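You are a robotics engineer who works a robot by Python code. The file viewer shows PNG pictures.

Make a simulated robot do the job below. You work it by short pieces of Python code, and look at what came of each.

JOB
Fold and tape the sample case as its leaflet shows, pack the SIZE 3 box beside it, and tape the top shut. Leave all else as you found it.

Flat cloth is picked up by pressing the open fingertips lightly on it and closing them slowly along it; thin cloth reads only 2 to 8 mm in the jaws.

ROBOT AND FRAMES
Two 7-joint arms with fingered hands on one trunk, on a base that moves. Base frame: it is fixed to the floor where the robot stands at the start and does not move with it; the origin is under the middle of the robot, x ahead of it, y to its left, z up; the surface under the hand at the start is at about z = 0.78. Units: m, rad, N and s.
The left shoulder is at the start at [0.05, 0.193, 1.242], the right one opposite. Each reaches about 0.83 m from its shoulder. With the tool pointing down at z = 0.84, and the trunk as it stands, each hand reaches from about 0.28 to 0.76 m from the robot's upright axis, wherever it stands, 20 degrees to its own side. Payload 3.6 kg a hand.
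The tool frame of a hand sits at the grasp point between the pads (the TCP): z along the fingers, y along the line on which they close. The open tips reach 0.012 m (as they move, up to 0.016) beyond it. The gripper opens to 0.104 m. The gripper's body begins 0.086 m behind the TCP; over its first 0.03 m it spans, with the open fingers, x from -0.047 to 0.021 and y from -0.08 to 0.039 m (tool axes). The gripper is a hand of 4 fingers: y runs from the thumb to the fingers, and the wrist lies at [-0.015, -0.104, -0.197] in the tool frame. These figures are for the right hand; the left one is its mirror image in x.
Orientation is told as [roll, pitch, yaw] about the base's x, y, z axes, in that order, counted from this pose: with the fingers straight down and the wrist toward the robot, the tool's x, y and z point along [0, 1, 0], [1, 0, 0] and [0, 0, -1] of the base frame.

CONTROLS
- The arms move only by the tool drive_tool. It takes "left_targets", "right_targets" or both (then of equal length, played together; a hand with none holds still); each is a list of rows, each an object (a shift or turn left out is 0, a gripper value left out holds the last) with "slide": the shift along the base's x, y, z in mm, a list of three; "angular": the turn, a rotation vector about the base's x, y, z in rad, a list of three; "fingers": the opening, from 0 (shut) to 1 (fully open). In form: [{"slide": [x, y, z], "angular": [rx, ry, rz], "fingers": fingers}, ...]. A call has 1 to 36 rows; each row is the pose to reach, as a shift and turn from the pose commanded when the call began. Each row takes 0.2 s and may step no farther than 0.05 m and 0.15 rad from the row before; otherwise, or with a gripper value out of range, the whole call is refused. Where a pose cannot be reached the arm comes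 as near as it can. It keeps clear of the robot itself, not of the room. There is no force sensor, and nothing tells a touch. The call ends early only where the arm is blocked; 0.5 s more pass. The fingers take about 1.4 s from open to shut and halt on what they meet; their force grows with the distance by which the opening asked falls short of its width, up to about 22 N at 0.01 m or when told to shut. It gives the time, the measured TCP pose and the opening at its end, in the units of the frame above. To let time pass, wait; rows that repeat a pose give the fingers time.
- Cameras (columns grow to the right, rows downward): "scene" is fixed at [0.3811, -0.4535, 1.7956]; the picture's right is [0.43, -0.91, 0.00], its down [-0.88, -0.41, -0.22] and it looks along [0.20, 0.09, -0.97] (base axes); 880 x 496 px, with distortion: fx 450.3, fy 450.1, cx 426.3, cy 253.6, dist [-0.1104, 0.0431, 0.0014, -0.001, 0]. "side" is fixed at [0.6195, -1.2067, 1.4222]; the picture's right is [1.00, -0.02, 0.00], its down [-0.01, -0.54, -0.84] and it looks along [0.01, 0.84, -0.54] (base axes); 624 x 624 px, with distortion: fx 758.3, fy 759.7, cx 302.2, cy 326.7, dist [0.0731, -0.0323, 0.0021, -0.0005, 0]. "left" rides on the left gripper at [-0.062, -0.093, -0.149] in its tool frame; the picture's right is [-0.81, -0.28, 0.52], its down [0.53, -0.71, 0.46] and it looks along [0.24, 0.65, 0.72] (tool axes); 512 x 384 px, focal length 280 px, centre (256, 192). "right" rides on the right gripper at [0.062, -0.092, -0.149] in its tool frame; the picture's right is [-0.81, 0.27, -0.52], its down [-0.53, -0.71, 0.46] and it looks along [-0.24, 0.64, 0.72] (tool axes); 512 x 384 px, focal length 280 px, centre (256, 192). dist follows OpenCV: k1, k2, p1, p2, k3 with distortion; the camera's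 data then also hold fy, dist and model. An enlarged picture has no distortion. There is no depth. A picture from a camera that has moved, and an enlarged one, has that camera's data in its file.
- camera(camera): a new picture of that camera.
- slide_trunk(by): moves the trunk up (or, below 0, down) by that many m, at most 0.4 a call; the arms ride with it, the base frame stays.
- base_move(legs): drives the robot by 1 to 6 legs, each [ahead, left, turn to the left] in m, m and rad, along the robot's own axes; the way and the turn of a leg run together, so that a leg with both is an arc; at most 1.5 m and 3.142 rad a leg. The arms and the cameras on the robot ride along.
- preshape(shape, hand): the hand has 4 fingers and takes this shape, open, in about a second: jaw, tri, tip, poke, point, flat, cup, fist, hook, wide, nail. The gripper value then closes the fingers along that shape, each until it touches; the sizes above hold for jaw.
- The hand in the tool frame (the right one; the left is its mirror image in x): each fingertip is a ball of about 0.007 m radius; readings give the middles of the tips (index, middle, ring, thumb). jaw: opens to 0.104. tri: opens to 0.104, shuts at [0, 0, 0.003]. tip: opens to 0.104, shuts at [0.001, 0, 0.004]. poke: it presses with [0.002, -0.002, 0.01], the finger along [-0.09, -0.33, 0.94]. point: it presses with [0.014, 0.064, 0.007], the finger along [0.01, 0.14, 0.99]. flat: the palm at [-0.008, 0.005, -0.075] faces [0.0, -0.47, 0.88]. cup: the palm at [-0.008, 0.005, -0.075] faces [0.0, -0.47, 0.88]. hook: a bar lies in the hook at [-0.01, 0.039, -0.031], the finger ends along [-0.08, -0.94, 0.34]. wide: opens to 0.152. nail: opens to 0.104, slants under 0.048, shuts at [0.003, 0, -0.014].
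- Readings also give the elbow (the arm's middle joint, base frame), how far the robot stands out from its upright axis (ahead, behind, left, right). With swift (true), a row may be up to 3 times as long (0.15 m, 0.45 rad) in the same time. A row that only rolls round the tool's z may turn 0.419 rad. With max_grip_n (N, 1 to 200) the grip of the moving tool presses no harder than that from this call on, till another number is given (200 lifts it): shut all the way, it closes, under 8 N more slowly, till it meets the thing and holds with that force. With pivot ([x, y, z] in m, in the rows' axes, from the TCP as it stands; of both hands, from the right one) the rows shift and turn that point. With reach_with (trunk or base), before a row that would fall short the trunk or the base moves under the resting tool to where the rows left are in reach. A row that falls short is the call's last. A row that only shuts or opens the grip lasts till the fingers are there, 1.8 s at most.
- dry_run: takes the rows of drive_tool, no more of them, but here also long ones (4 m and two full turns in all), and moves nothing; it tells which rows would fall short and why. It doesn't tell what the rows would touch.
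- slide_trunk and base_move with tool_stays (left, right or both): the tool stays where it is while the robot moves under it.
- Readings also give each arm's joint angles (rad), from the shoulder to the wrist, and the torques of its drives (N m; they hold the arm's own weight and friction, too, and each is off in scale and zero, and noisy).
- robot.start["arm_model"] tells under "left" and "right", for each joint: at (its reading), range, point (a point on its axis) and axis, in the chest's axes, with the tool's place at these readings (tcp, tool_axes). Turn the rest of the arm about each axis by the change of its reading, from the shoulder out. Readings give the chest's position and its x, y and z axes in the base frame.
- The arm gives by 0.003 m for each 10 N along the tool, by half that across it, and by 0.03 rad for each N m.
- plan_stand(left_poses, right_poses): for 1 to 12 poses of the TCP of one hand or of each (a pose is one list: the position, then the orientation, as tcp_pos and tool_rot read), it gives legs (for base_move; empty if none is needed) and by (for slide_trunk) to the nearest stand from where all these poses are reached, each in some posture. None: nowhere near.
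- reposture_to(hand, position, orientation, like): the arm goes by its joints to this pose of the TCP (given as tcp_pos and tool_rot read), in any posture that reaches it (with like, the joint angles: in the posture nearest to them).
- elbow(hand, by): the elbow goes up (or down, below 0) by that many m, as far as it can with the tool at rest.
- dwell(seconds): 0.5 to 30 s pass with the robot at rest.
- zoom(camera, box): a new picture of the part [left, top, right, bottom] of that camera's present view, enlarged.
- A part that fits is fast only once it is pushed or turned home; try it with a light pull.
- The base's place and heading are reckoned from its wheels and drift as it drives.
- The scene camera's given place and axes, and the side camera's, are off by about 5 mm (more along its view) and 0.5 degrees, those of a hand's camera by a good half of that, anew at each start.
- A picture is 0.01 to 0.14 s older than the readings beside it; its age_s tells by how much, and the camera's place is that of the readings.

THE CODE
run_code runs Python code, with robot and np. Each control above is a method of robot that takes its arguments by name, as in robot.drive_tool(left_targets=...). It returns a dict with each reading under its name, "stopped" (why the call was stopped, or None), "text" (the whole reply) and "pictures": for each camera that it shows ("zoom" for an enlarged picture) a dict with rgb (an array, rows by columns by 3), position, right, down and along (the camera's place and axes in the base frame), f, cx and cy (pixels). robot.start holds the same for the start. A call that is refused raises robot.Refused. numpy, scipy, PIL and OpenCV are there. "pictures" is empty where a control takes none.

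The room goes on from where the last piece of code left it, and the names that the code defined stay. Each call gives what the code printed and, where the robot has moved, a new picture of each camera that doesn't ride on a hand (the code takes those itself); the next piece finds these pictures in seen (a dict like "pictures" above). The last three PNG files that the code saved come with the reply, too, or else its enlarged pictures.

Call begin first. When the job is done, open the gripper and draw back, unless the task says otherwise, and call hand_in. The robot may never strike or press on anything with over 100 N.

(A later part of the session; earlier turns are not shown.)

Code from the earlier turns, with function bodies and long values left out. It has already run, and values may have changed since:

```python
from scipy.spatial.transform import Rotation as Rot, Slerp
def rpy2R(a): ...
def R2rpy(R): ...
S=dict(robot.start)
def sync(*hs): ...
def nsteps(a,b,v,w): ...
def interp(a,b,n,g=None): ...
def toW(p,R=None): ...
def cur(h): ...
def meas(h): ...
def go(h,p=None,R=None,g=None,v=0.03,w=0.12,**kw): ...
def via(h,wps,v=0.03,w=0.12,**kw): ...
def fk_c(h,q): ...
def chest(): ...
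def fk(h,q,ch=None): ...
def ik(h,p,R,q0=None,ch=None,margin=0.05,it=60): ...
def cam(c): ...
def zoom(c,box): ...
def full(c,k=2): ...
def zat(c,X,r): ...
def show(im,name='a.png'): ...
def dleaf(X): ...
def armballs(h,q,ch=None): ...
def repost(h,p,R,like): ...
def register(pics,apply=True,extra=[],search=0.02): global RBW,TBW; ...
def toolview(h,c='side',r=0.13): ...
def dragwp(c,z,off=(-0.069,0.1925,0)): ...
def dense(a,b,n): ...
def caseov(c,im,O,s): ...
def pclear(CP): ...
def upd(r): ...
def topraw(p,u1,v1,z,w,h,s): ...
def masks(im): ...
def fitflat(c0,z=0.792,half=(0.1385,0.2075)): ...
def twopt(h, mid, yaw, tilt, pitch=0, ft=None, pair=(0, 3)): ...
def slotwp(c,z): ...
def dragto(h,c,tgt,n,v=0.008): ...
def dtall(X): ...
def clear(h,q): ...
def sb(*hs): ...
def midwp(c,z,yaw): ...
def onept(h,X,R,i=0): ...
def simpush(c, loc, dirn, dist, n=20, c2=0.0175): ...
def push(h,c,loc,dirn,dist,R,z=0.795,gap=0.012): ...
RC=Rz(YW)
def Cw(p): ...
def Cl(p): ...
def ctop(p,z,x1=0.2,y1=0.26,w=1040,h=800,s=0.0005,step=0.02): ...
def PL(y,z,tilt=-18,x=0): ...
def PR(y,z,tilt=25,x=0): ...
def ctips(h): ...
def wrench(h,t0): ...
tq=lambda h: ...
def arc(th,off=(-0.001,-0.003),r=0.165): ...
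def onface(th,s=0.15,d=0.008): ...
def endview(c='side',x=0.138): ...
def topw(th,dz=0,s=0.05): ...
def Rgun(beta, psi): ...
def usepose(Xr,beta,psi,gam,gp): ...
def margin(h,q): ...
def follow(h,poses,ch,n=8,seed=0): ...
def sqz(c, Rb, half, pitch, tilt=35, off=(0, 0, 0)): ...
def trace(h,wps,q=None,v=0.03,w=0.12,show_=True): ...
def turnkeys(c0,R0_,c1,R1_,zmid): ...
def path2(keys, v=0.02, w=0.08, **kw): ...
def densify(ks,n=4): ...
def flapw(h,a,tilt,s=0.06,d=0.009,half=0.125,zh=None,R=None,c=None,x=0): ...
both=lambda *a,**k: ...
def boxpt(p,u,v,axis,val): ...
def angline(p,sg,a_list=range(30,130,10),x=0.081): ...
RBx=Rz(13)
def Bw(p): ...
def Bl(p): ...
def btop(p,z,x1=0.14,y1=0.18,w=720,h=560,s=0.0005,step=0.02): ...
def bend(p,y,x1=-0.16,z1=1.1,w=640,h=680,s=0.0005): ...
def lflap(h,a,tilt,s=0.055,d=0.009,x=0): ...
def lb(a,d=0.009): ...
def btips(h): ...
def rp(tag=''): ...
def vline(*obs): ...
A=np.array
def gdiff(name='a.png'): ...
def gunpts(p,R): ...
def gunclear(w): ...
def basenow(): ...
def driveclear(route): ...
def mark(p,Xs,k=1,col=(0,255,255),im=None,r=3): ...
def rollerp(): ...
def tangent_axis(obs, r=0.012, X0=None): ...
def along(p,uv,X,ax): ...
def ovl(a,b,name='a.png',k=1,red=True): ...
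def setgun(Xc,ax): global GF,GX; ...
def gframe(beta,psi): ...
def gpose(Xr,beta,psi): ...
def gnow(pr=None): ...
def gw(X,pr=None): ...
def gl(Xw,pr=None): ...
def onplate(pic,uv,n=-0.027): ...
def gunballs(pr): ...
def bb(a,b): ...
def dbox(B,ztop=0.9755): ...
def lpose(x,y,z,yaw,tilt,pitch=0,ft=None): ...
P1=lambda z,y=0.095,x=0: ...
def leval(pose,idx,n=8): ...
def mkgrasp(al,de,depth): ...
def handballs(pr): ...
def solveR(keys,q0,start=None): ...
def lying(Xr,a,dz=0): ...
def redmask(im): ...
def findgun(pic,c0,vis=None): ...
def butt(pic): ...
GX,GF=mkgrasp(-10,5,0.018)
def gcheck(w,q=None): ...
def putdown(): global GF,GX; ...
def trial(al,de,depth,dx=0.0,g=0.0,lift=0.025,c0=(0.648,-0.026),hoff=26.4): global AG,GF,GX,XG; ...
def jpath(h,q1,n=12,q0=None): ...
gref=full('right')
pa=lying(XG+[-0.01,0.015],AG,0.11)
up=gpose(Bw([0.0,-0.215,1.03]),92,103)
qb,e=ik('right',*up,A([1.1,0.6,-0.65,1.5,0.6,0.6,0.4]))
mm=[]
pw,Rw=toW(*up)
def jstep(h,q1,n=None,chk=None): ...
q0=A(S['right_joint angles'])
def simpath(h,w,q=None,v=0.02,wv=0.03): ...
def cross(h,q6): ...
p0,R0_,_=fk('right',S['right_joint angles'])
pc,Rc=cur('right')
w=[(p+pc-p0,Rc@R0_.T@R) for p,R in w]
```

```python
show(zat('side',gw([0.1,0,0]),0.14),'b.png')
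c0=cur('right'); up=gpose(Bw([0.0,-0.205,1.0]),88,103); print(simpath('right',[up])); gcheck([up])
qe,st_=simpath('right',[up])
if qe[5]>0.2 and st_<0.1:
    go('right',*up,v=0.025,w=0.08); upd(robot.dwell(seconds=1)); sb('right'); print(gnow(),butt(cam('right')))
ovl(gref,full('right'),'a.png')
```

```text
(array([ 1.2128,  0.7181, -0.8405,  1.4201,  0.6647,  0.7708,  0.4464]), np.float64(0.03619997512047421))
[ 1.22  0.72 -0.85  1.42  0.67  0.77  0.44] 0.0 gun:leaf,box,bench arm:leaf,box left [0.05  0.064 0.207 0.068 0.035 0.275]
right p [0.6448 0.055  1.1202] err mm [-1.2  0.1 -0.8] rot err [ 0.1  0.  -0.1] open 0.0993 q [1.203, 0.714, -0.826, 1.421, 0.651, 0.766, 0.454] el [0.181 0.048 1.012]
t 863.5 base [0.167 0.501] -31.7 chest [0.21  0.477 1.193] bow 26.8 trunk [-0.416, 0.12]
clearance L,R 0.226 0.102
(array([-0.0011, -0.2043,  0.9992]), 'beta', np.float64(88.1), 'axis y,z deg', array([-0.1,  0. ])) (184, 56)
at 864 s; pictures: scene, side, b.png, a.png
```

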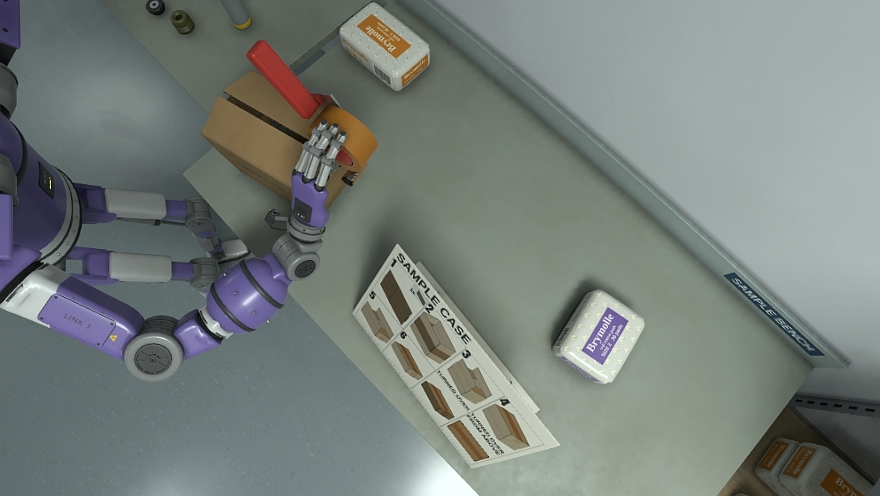

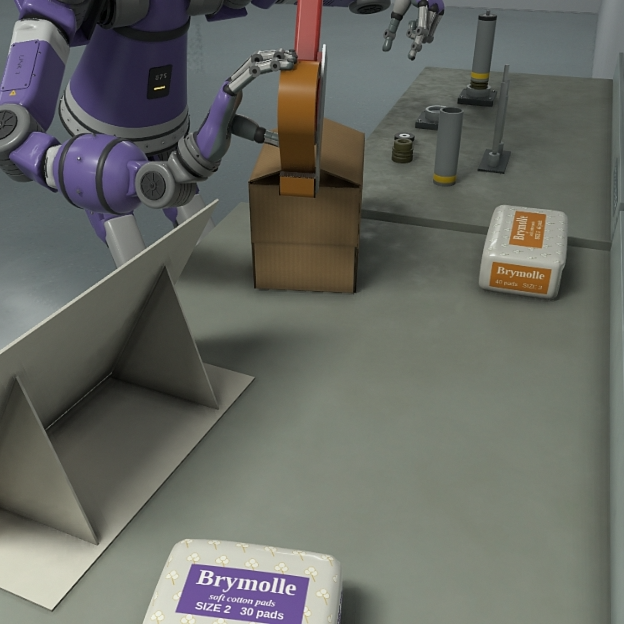

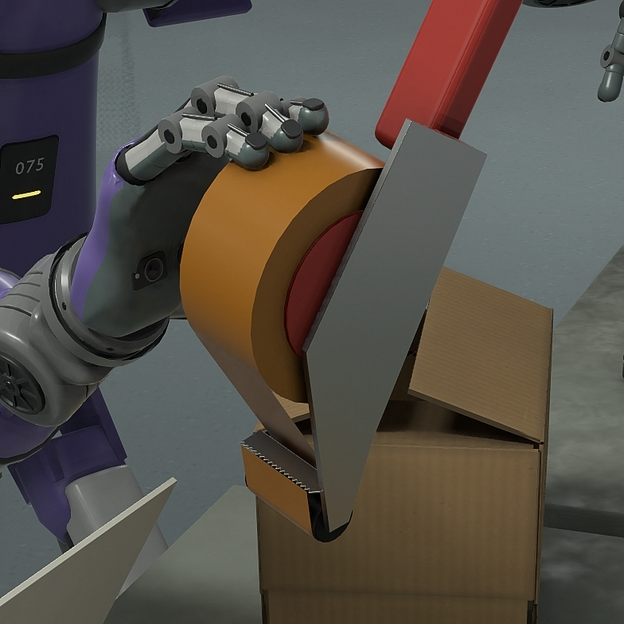

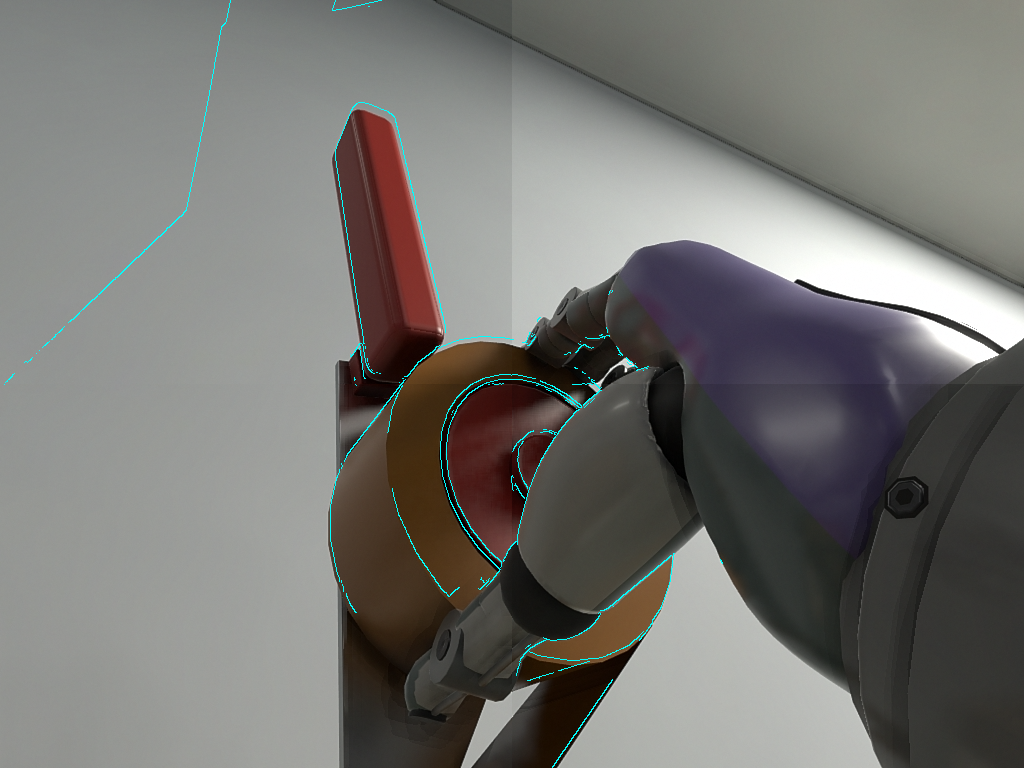

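```python
r=upd(robot.slide_trunk(by=0.065)); upd(robot.dwell(seconds=1.0)); sync(); print(r['stopped']); sb('left','right')
go('right',*gpose(Bw([0.0,-0.19,1.01]),90,103),v=0.02,w=0.06); upd(robot.dwell(seconds=1.0)); sb('right'); print(gnow(),butt(cam('right')))
z1=zat('side',gw([0.01,0,0]),0.05); show(z1,'a.png'); z3=zat('left',gw([0.01,0,0]),0.05); show(z3,'b.png')
```

```text
None
left p [0.6945 0.4937 1.163 ] err mm [0. 0. 0.] rot err [0. 0. 0.] open 0.0621 q [1.018, 1.229, -0.225, 1.972, 1.597, -1.346, 0.529] el [0.54  0.842 1.187]
right p [0.6464 0.0529 1.1856] err mm [0. 0. 0.] rot err [0. 0. 0.] open 0.0986 q [1.038, 0.574, -0.649, 1.281, 0.354, 0.763, 0.66] el [0.19  0.082 1.06 ]
t 865.9 base [0.167 0.501] -31.7 chest [0.191 0.487 1.261] bow 19.1 trunk [-0.481, 0.055]
clearance L,R 0.278 0.123
right p [0.6426 0.0686 1.1296] err mm [-1.   3.2 -1.7] rot err [-0.1 -0.1 -0.1] open 0.0984 q [0.96, 0.52, -0.653, 1.215, 0.344, 0.855, 0.618] el [0.188 0.099 1.041]
t 867.8 base [0.167 0.501] -31.7 chest [0.191 0.487 1.261] bow 19.1 trunk [-0.481, 0.055]
clearance L,R 0.278 0.118
(array([-0.0001, -0.1868,  1.0084]), 'beta', np.float64(89.9), 'axis y,z deg', array([-0.1,  0.1])) (183, 58)
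at 868 s; pictures: scene, side, a.png, b.png
```

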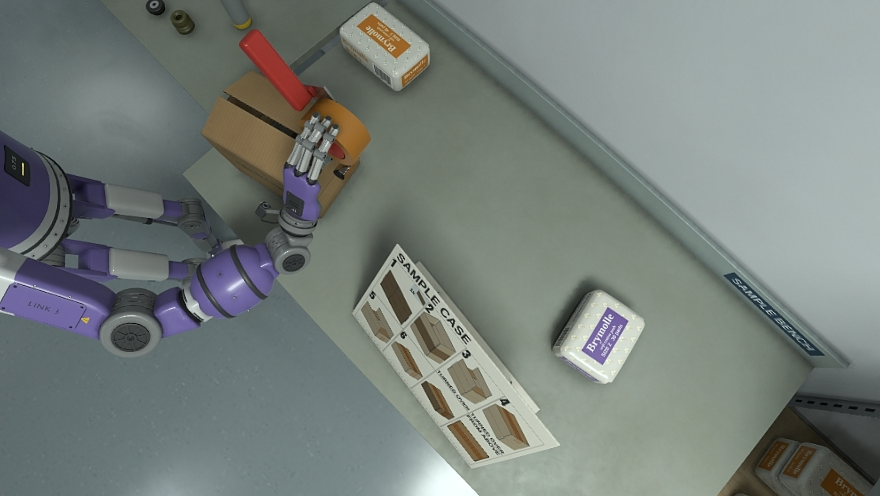

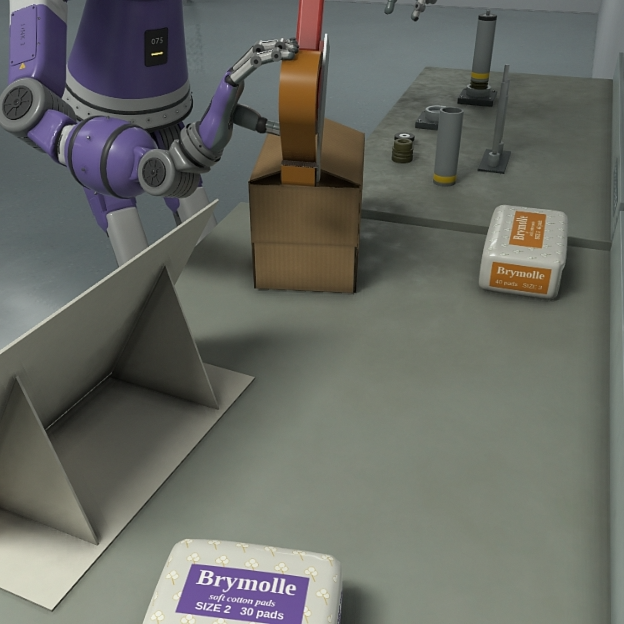

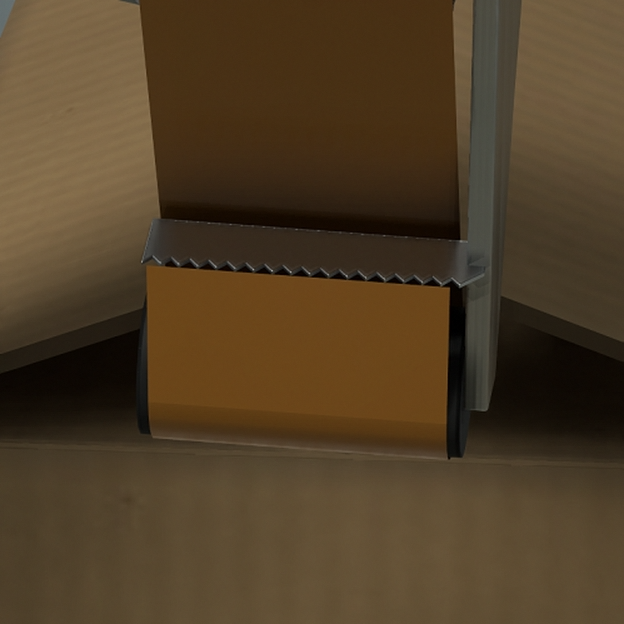

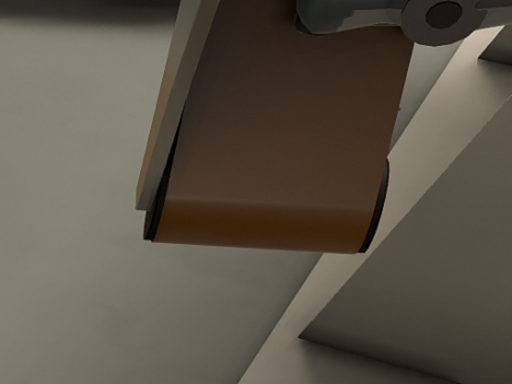

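```python
sync()
def calgun(o1,o3):
    (p1,a1,b1,c1),(p3,a3,b3,c3)=o1,o3
    X,ax=tangent_axis([o1,o3],X0=gw([0,0,0]))
    if ax@RBx[:,0]<0: ax=-ax
    s1=[along(p1,uv,X,ax) for uv in(a1,b1)]; s3=[along(p3,uv,X,ax) for uv in(a3,b3)]
    print('ends',np.round(s1,4),np.round(s3,4)); Xc=X+ax*np.mean(s1+s3); print('seen',Bl(Xc).round(4),np.degrees(np.arcsin((RBx.T@ax)[1:])).round(1),'model',gnow()); return Xc,ax
def setgun(Xc,ax):
    global GX,GF
    rc=GX+GF@[0.121,0,0]; p,R=meas('right'); GX=R.T@(Xc-p); n=R.T@(-ax); e=rc-GX; e-=n*(n@e); e/=np.linalg.norm(e); GF=np.stack([e,np.cross(n,e),n],1)
Xc,ax=calgun((z1,(152,438),(447,458),(300,350)),(z3,(153,242),(357,253),(260,180)))
setgun(Xc,ax); print(gnow())
pl=full('left'); pd=full('side'); ps=full('scene')
cs=[Bw([sx*0.088,sy*0.1265,z]) for sx in(-1,1) for sy in(-1,1) for z in(0.7805,0.972)]
show(mark(pl,cs),'a.png'); show(bend(pd,-0.1265),'b.png'); show(bend(pl,0.1265),'c.png')
```

```text
ends [-0.0255  0.022 ] [ 0.0215 -0.0272]
seen [-0.0022 -0.1954  1.0117] [ 0.2 -2. ] model (array([-0.0001, -0.1868,  1.0084]), 'beta', np.float64(89.9), 'axis y,z deg', array([-0.1,  0.1]))
(array([-0.0022, -0.1954,  1.0117]), 'beta', np.float64(85.7), 'axis y,z deg', array([ 0.2, -2. ]))
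at 868 s; pictures: a.png, b.png, c.png
```

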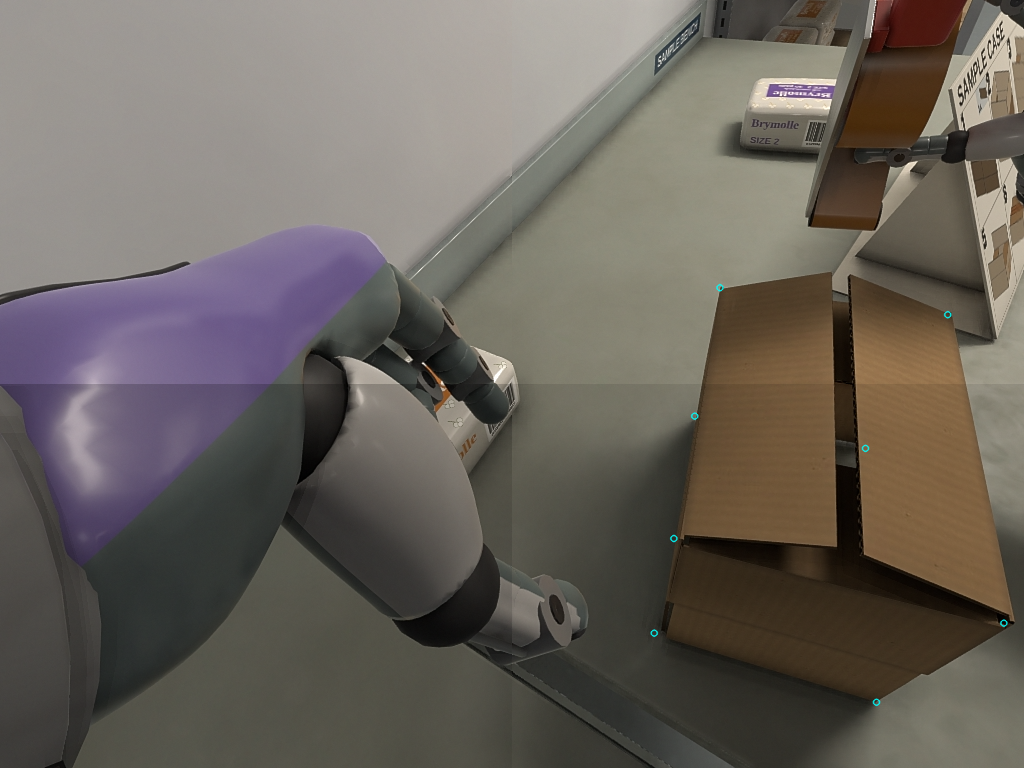

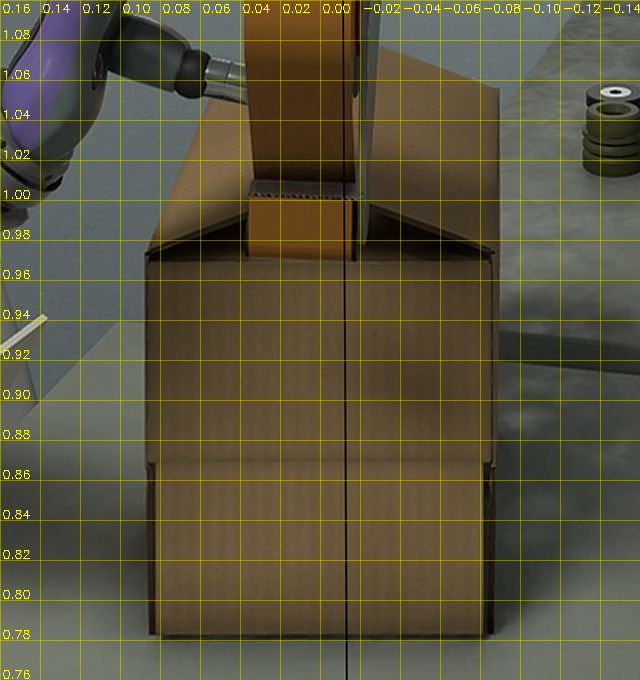

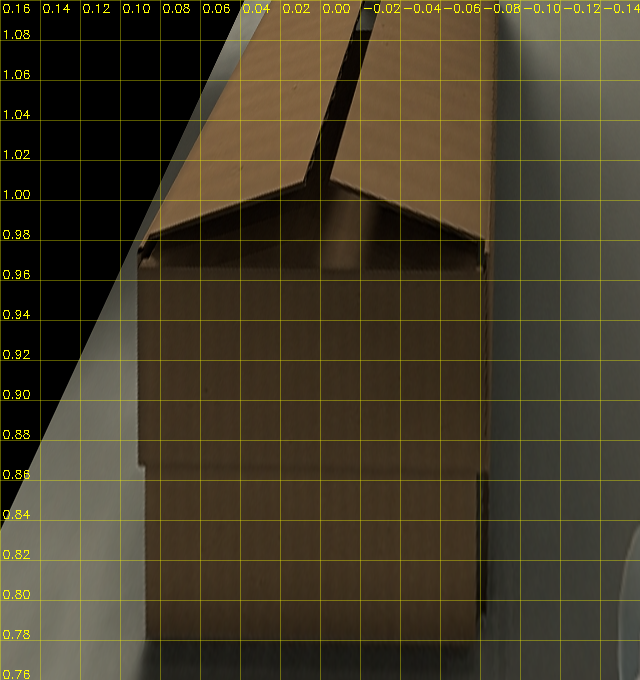

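```python
XO=-0.002
go('right',*gpose(Bw([XO,-0.19,1.0]),90,103),v=0.02,w=0.06)
P1=lambda z,y=0.095,x=0:lpose(x-0.003,y,z,-20,-28,0)
w=[P1(1.09,0.13,0.06),P1(1.035,0.10,0.01),P1(1.015)]; trace('left',w+[P1(0.982)])
via('left',w,v=0.02,w=0.08); upd(robot.dwell(seconds=0.5)); sb('left','right'); print(btips('left')[[0,3]],gnow(),butt(cam('right')))
g_r=full('right'); show(mark(g_r,[gw(x) for x in([0.1908,0.023,-0.027],[0.1649,0.0715,-0.027],[0.1234,0.0537,-0.027],[0.121,0,0.028])]+[gw([0.121+0.0535*np.cos(a),0.0535*np.sin(a),0.024]) for a in np.linspace(0,6.28,24)]),'a.png'); show(cam('left'),'b.png')
```

```text
l [ 1.07  0.9  -0.61  2.41  0.71 -1.64  1.61] err 0.0 step 0.21 clear 0.205
   l [ 1.    0.74 -0.81  2.42  0.43 -1.68  1.7 ] err 0.0 step 0.09 clear 0.18
   l [ 0.96  0.72 -0.86  2.41  0.35 -1.66  1.72] err 0.0 step 0.08 clear 0.18
   l [ 0.89  0.73 -0.9   2.37  0.26 -1.56  1.73] err 0.0 step 0.05 clear 0.186
left p [0.5839 0.3396 1.018 ] err mm [ 0.8 -0.8 -0.2] rot err [ 0.1  0.3 -0.1] open 0.0621 q [0.948, 0.698, -0.831, 2.403, 0.353, -1.669, 1.693] el [0.545 0.715 1.06 ]
right p [0.6406 0.0632 1.1193] err mm [ 0.9 -1.2  0.9] rot err [0.1 0.1 0.2] open 0.099 q [0.92, 0.475, -0.616, 1.168, 0.353, 0.892, 0.646] el [0.192 0.112 1.034]
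t 872.6 base [0.167 0.501] -31.7 chest [0.189 0.489 1.263] bow 18.7 trunk [-0.481, 0.055]
clearance L,R 0.179 0.119
[[ 0.0346  0.0808  1.0154]
 [-0.0382  0.1067  1.0153]] (array([-0.0015, -0.1911,  1.0008]), 'beta', np.float64(90.2), 'axis y,z deg', array([ 0.2, -0.1])) (183, 57)
at 873 s; pictures: scene, side, a.png, b.png
```

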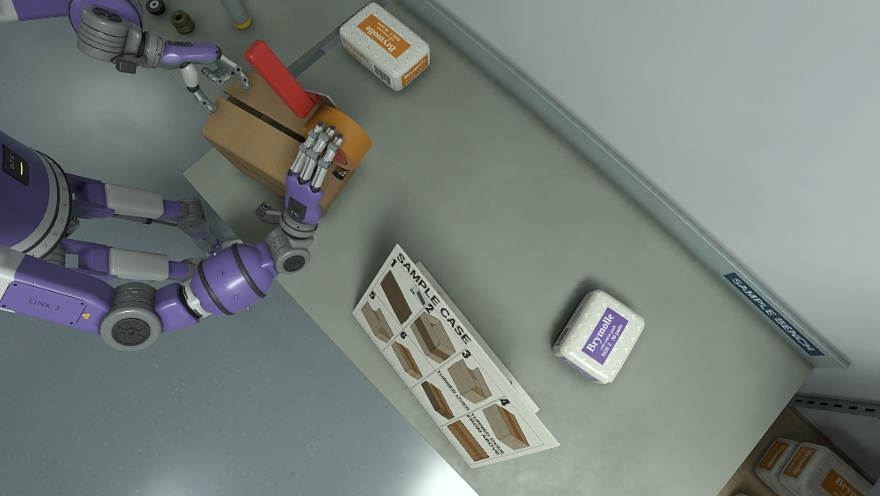

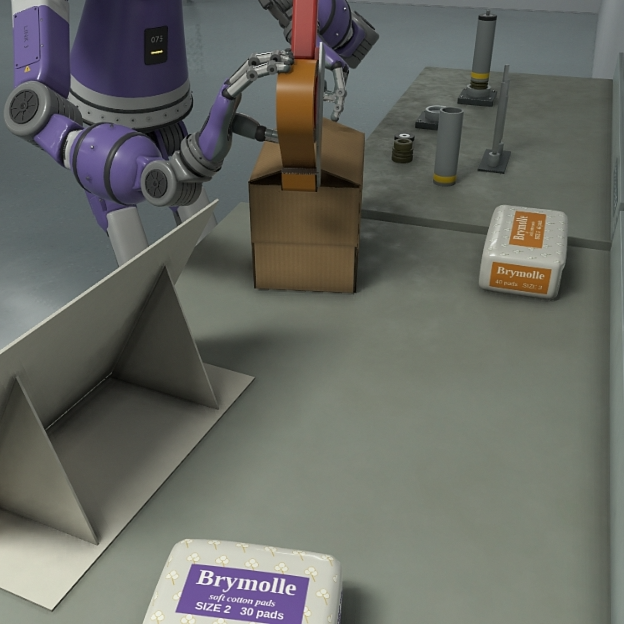

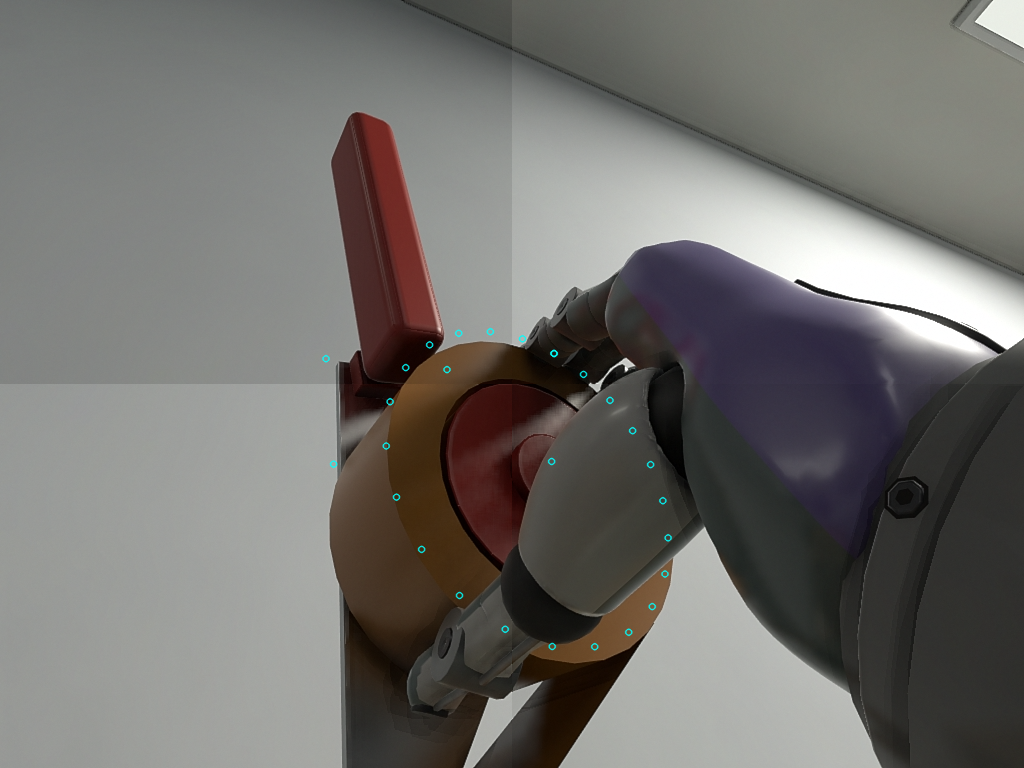

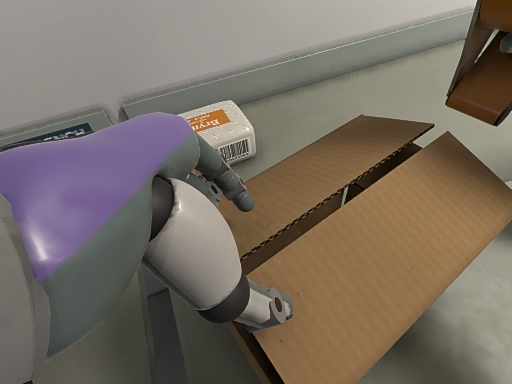

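```python
def tqa(h,n=1): return tq(h)
tL=tq('left'); tR=tq('right')
def fL(): return (RBx.T@RC@wrench('left',tL)).round(1)
def fR(): return (RBx.T@RC@wrench('right',tR)).round(1)
for z in (1.004,0.994,0.988,0.984,0.982):
    go('left',*P1(z),v=0.004); print(z,btips('left')[[0,3]].ravel(),fL())
show(full('left'),'a.png'); show(bend(full('side'),-0.1265),'b.png')
```

```text
1.004 [ 0.0346  0.0811  1.0052 -0.0382  0.1069  1.0051] [0.1 0.6 0.3]
0.994 [ 0.034   0.0813  0.9964 -0.0399  0.1071  0.9966] [ 0.1 -0.5  4.3]
0.988 [ 0.0345  0.0813  0.9918 -0.0384  0.108   0.9913] [0.1 0.2 6.6]
0.984 [ 0.0333  0.081   0.9873 -0.0382  0.1078  0.9875] [-0.8  1.6  8.8]
0.982 [ 0.0344  0.0815  0.9847 -0.0375  0.1076  0.9853] [-0.5  0.1  8.6]
at 877 s; pictures: scene, side, a.png, b.png
```

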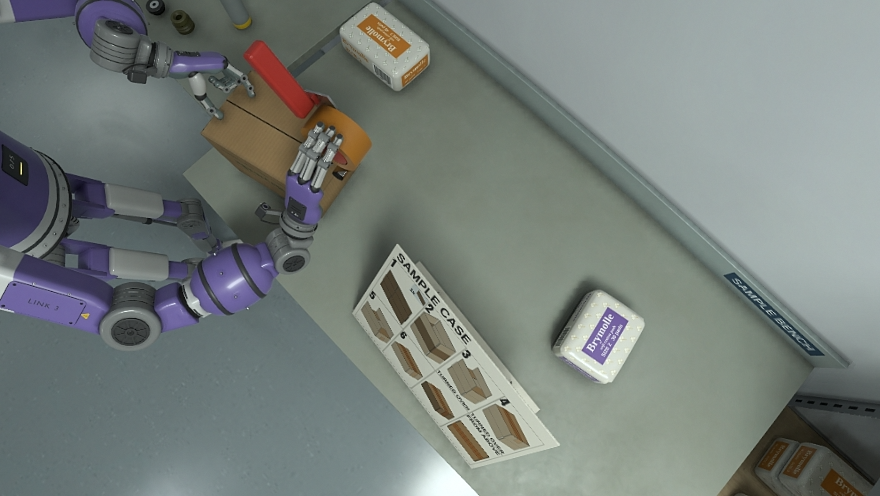

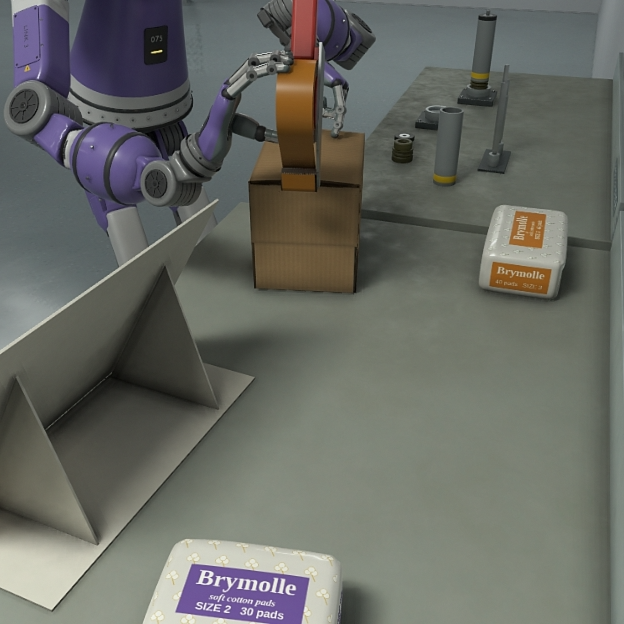

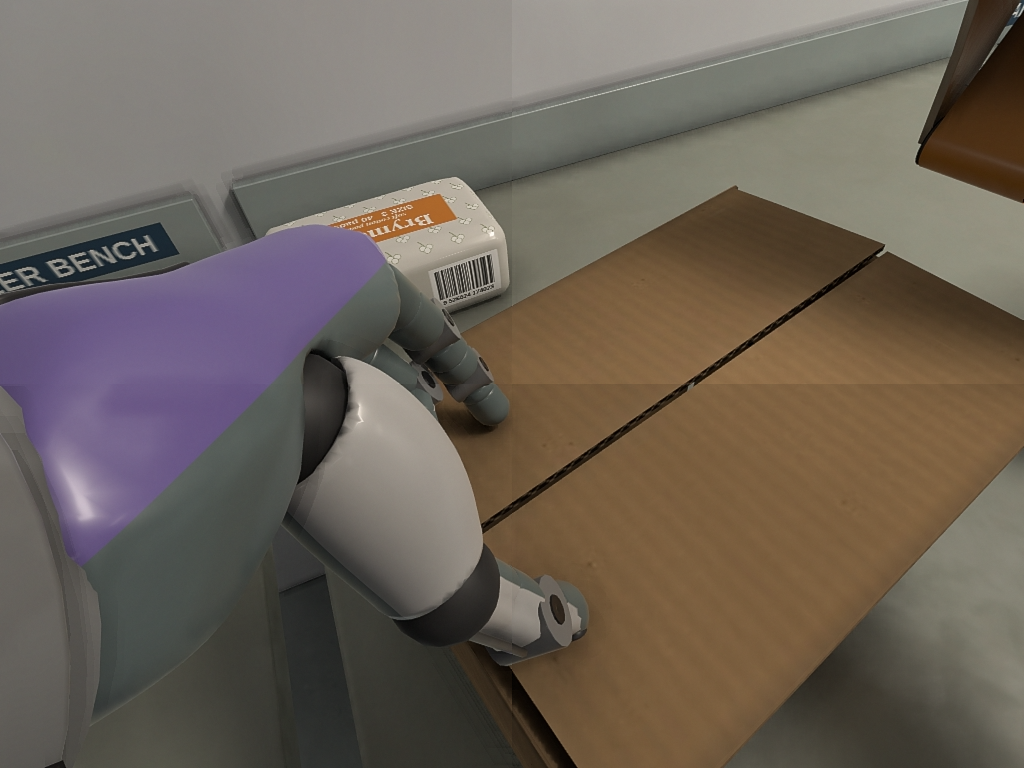

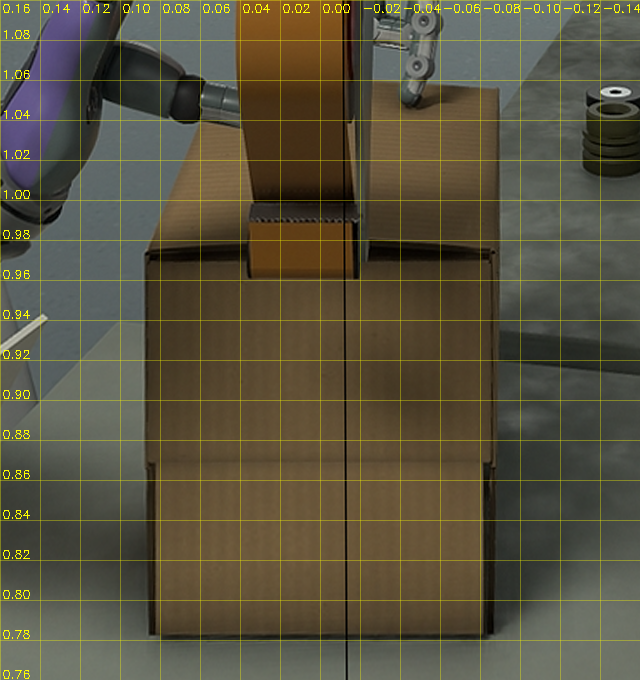

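```python
go('left',*P1(0.9795),v=0.002); print(btips('left')[[0,3]].ravel(),fL())
def G(y,z,b,x=None,psi=103): return gpose(Bw([XO if x is None else x,y,z]),b,psi)
w=[G(-0.175,0.96,105),G(-0.16,0.935,113)]; gcheck(w); via('right',w,v=0.012,w=0.05); upd(robot.dwell(seconds=0.5)); sb('right'); print(gnow(),butt(cam('right')),fL())
show(zat('side',gw([0.03,0,0]),0.09),'a.png'); show(zat('scene',gw([0.0,0,0]),0.07),'b.png'); show(bend(full('side'),-0.1265),'c.png')
```

```text
[ 0.0338  0.0819  0.9826 -0.0382  0.1081  0.9831] [-0.7  1.6  9.9]
[ 0.85  0.41 -0.58  1.11  0.46  0.85  0.7 ] 0.0 gun:leaf,box,bench arm:leaf,box left [0.128 0.036 0.167 0.115 0.032 0.199]
[ 0.81  0.37 -0.57  1.08  0.51  0.83  0.74] 0.0 gun:leaf,box,bench arm:leaf,box left [0.123 0.021 0.143 0.109 0.031 0.191]
right p [0.6444 0.0477 1.0458] err mm [ 1.  -0.5 -0.2] rot err [0.  0.  0.2] open 0.099 q [0.819, 0.368, -0.564, 1.07, 0.503, 0.836, 0.75] el [0.19  0.146 1.008]
t 880.3 base [0.167 0.501] -31.7 chest [0.189 0.488 1.264] bow 18.5 trunk [-0.481, 0.055]
clearance L,R 0.188 0.106
(array([-0.0013, -0.1606,  0.9349]), 'beta', np.float64(113.0), 'axis y,z deg', array([0.2, 0. ])) (178, 58) [-0.9  0.8  7.5]
at 880 s; pictures: scene, side, a.png, b.png, c.png
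```

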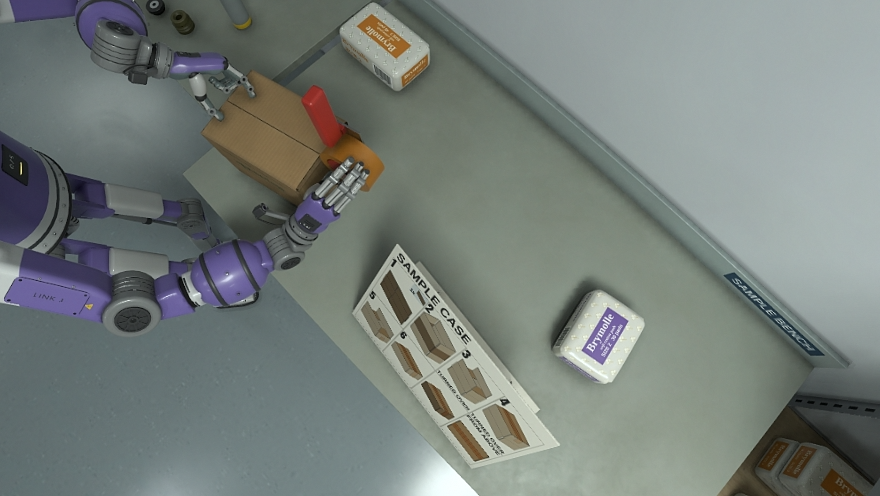

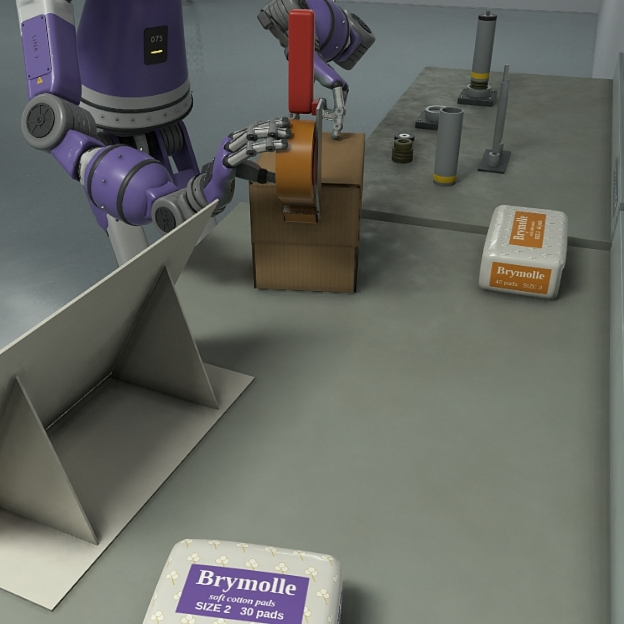

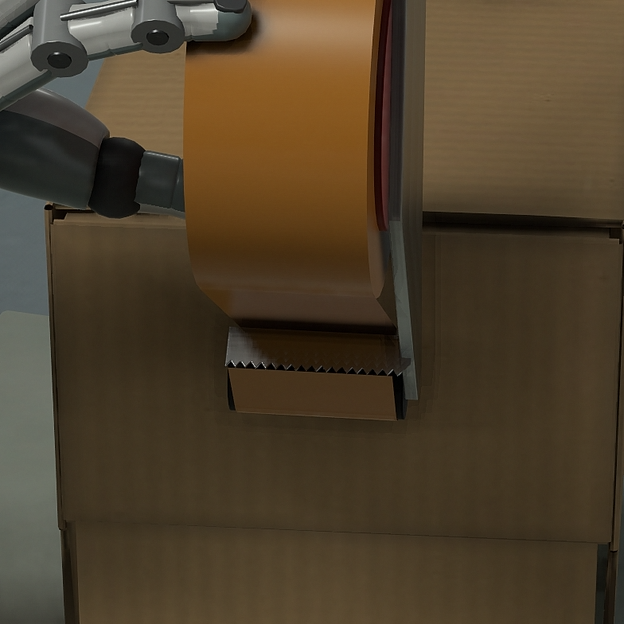

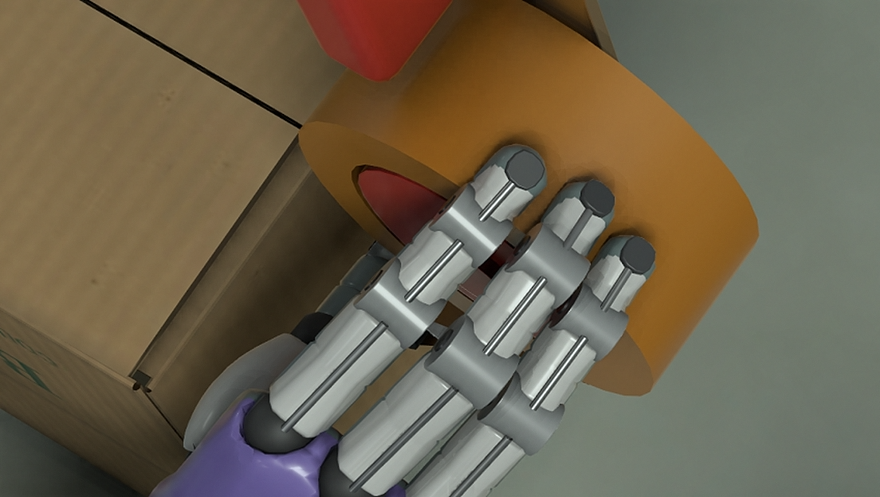

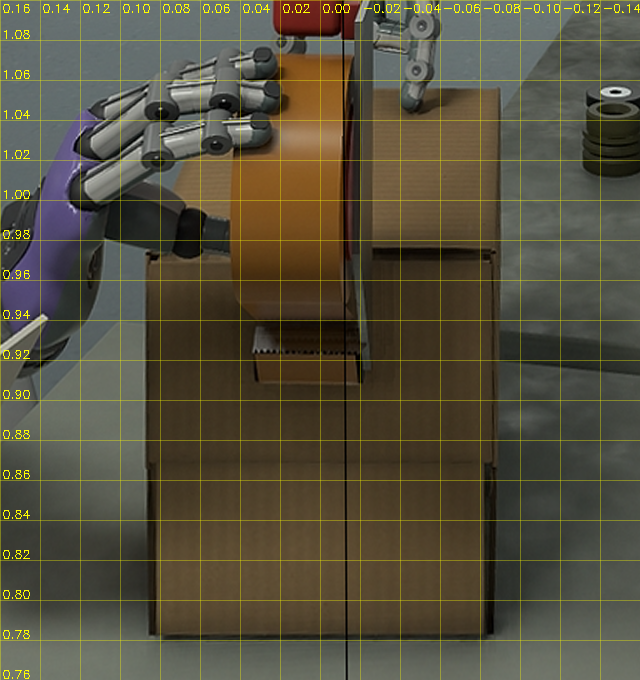

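```python
go('right',*G(-0.150,0.935,113),v=0.003); tR=tq('right'); ref0=zat('side',Bw([0,-0.1265,0.93]),0.11); refL=cam('left')
for y in (-0.146,-0.143,-0.141,-0.139,-0.137):
    go('right',*G(y,0.935,113),v=0.002); print(y,gnow()[0],fR(),fL(),butt(cam('right')))
z=zat('side',Bw([0,-0.1265,0.93]),0.11); ovl(ref0,z,'a.png',red=False); show(z,'b.png')
```

```text
-0.146 [-0.0027 -0.1458  0.9359] [-0.2  0.2  0.1] [0.1 1.1 7.8] (178, 58)
-0.143 [-0.003  -0.1448  0.937 ] [ 0.6 -0.5 -0.1] [-0.3  1.   7.8] (178, 59)
-0.141 [-0.0013 -0.1436  0.936 ] [-0.3 -1.   0. ] [-0.4 -0.4  7.7] (178, 59)
-0.139 [-0.0018 -0.1417  0.9355] [ 0.  -2.4  0. ] [-0.3  0.1  8.1] (176, 60)
-0.137 [-0.0028 -0.1409  0.9353] [ 1.  -3.2  0.2] [-0.   1.3  7.4] (176, 60)
at 885 s; pictures: scene, side, a.png, b.png
```

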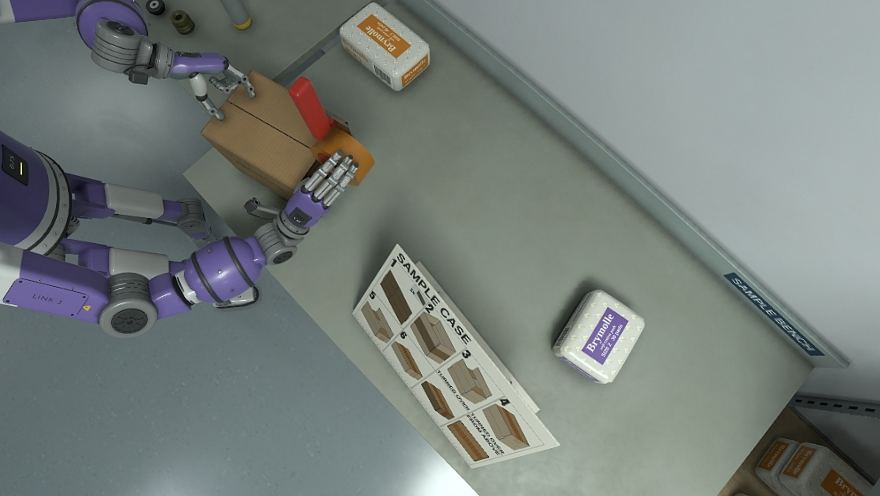

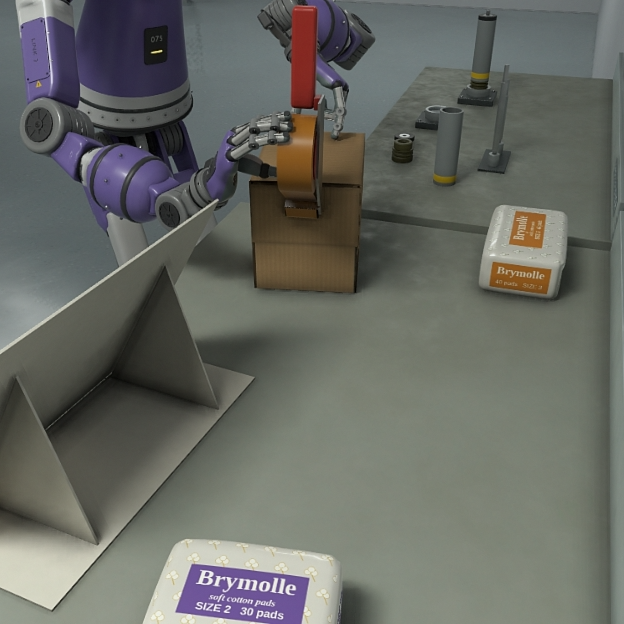

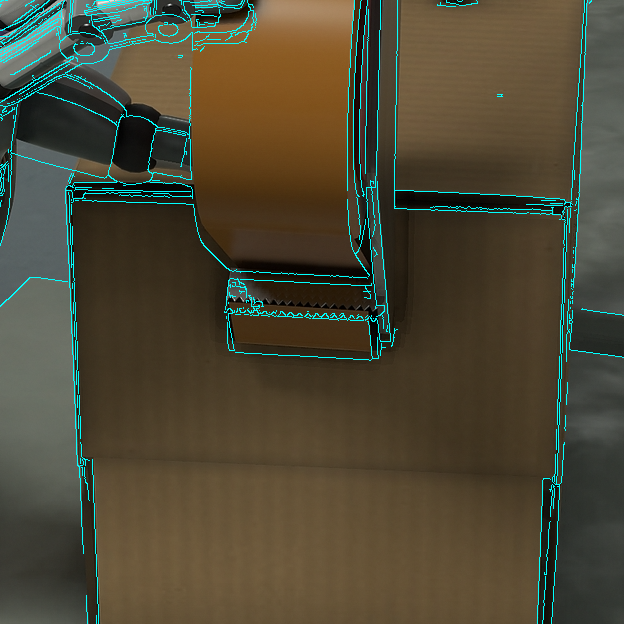

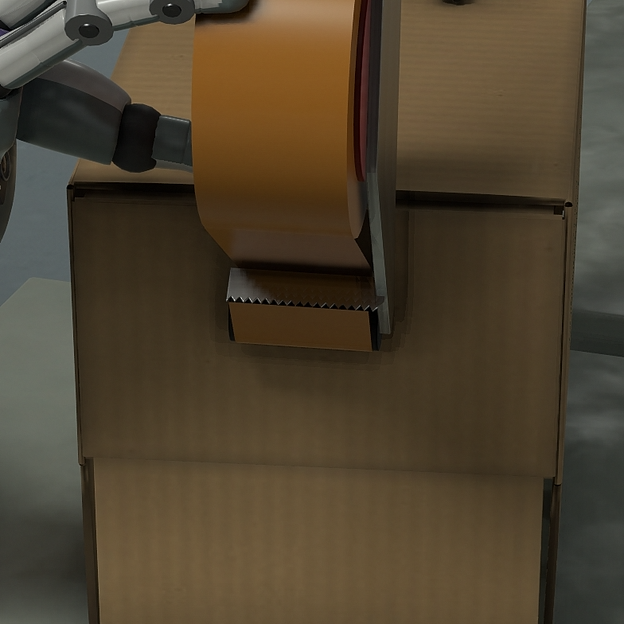

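```python
def st_(tag=''): print(tag,gnow()[:3],'R',fR(),'L',fL(),butt(cam('right')))
go('right',*G(-0.136,0.935,113),v=0.002); st_()
go('right',*G(-0.136,0.945,113),v=0.003); st_()
z=zat('side',Bw([0,-0.1265,0.93]),0.11); ovl(ref0,z,'a.png',red=False); show(zat('side',Bw([0,-0.135,0.93]),0.05),'b.png')
```

```text
(array([-0.0032, -0.1411,  0.9349]), 'beta', np.float64(112.4)) R [ 0.2 -4.   0.6] L [-0.4  0.5  7.4] (176, 60)
 (array([-0.0022, -0.1405,  0.9461]), 'beta', np.float64(112.1)) R [ 1.4 -4.1  0.3] L [-0.4  1.2  7.7] (176, 61)
at 887 s; pictures: scene, side, a.png, b.png
```

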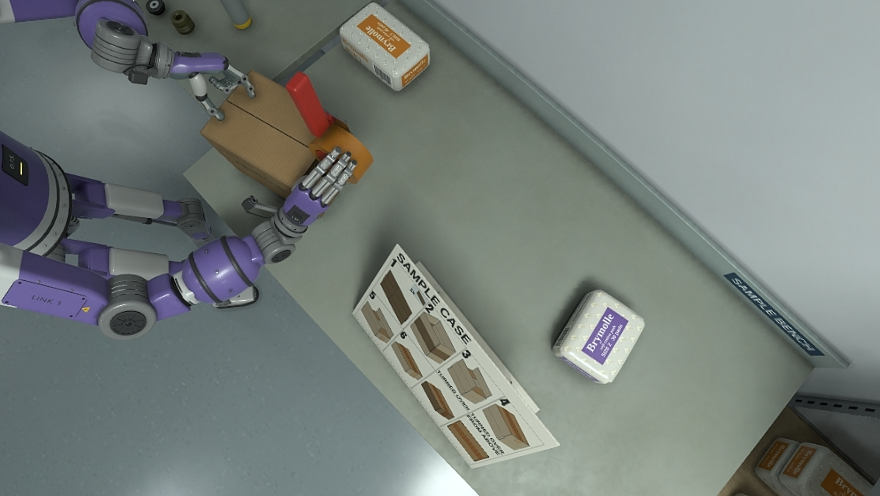

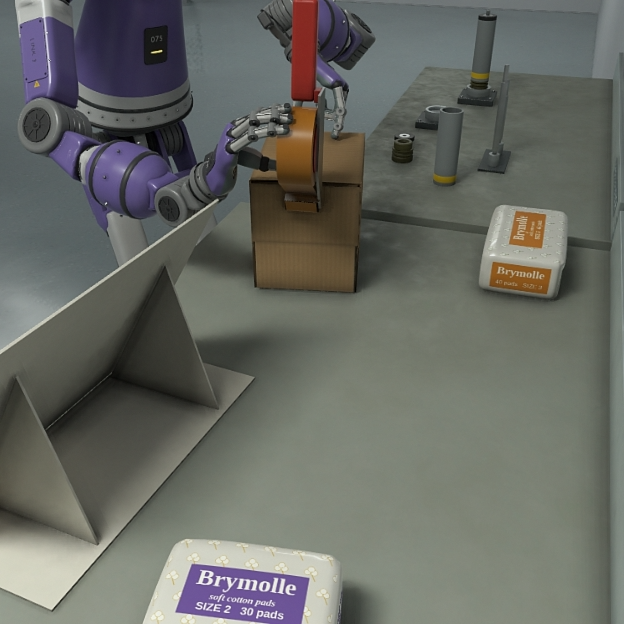

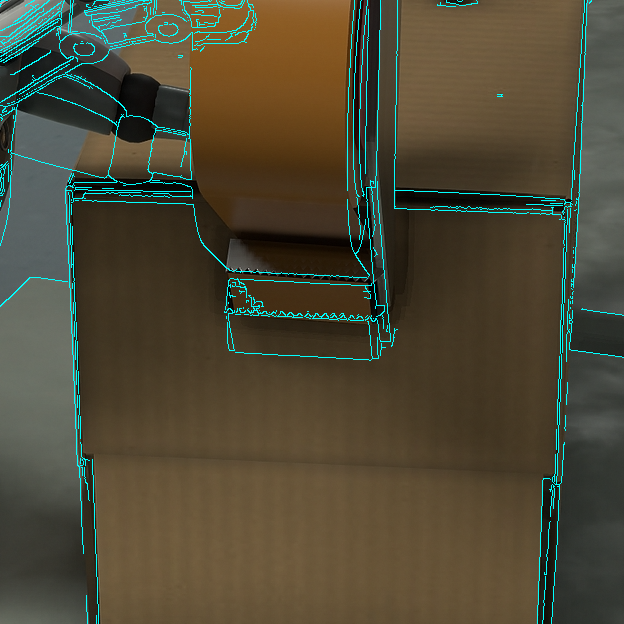

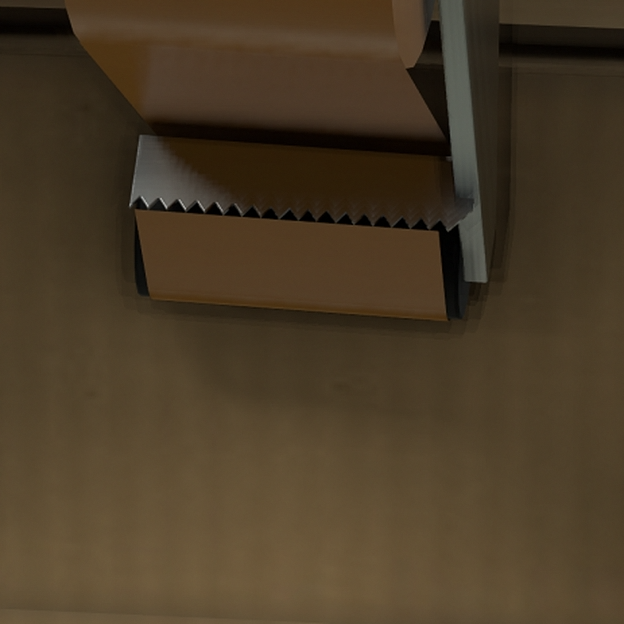

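```python
show(full('right'),'a.png'); show(zoom('left',[380,40,512,180]),'b.png'); show(zat('scene',Bw([0,-0.13,0.96]),0.06),'c.png')
```

```text
at 887 s; pictures: a.png, b.png, c.png
```

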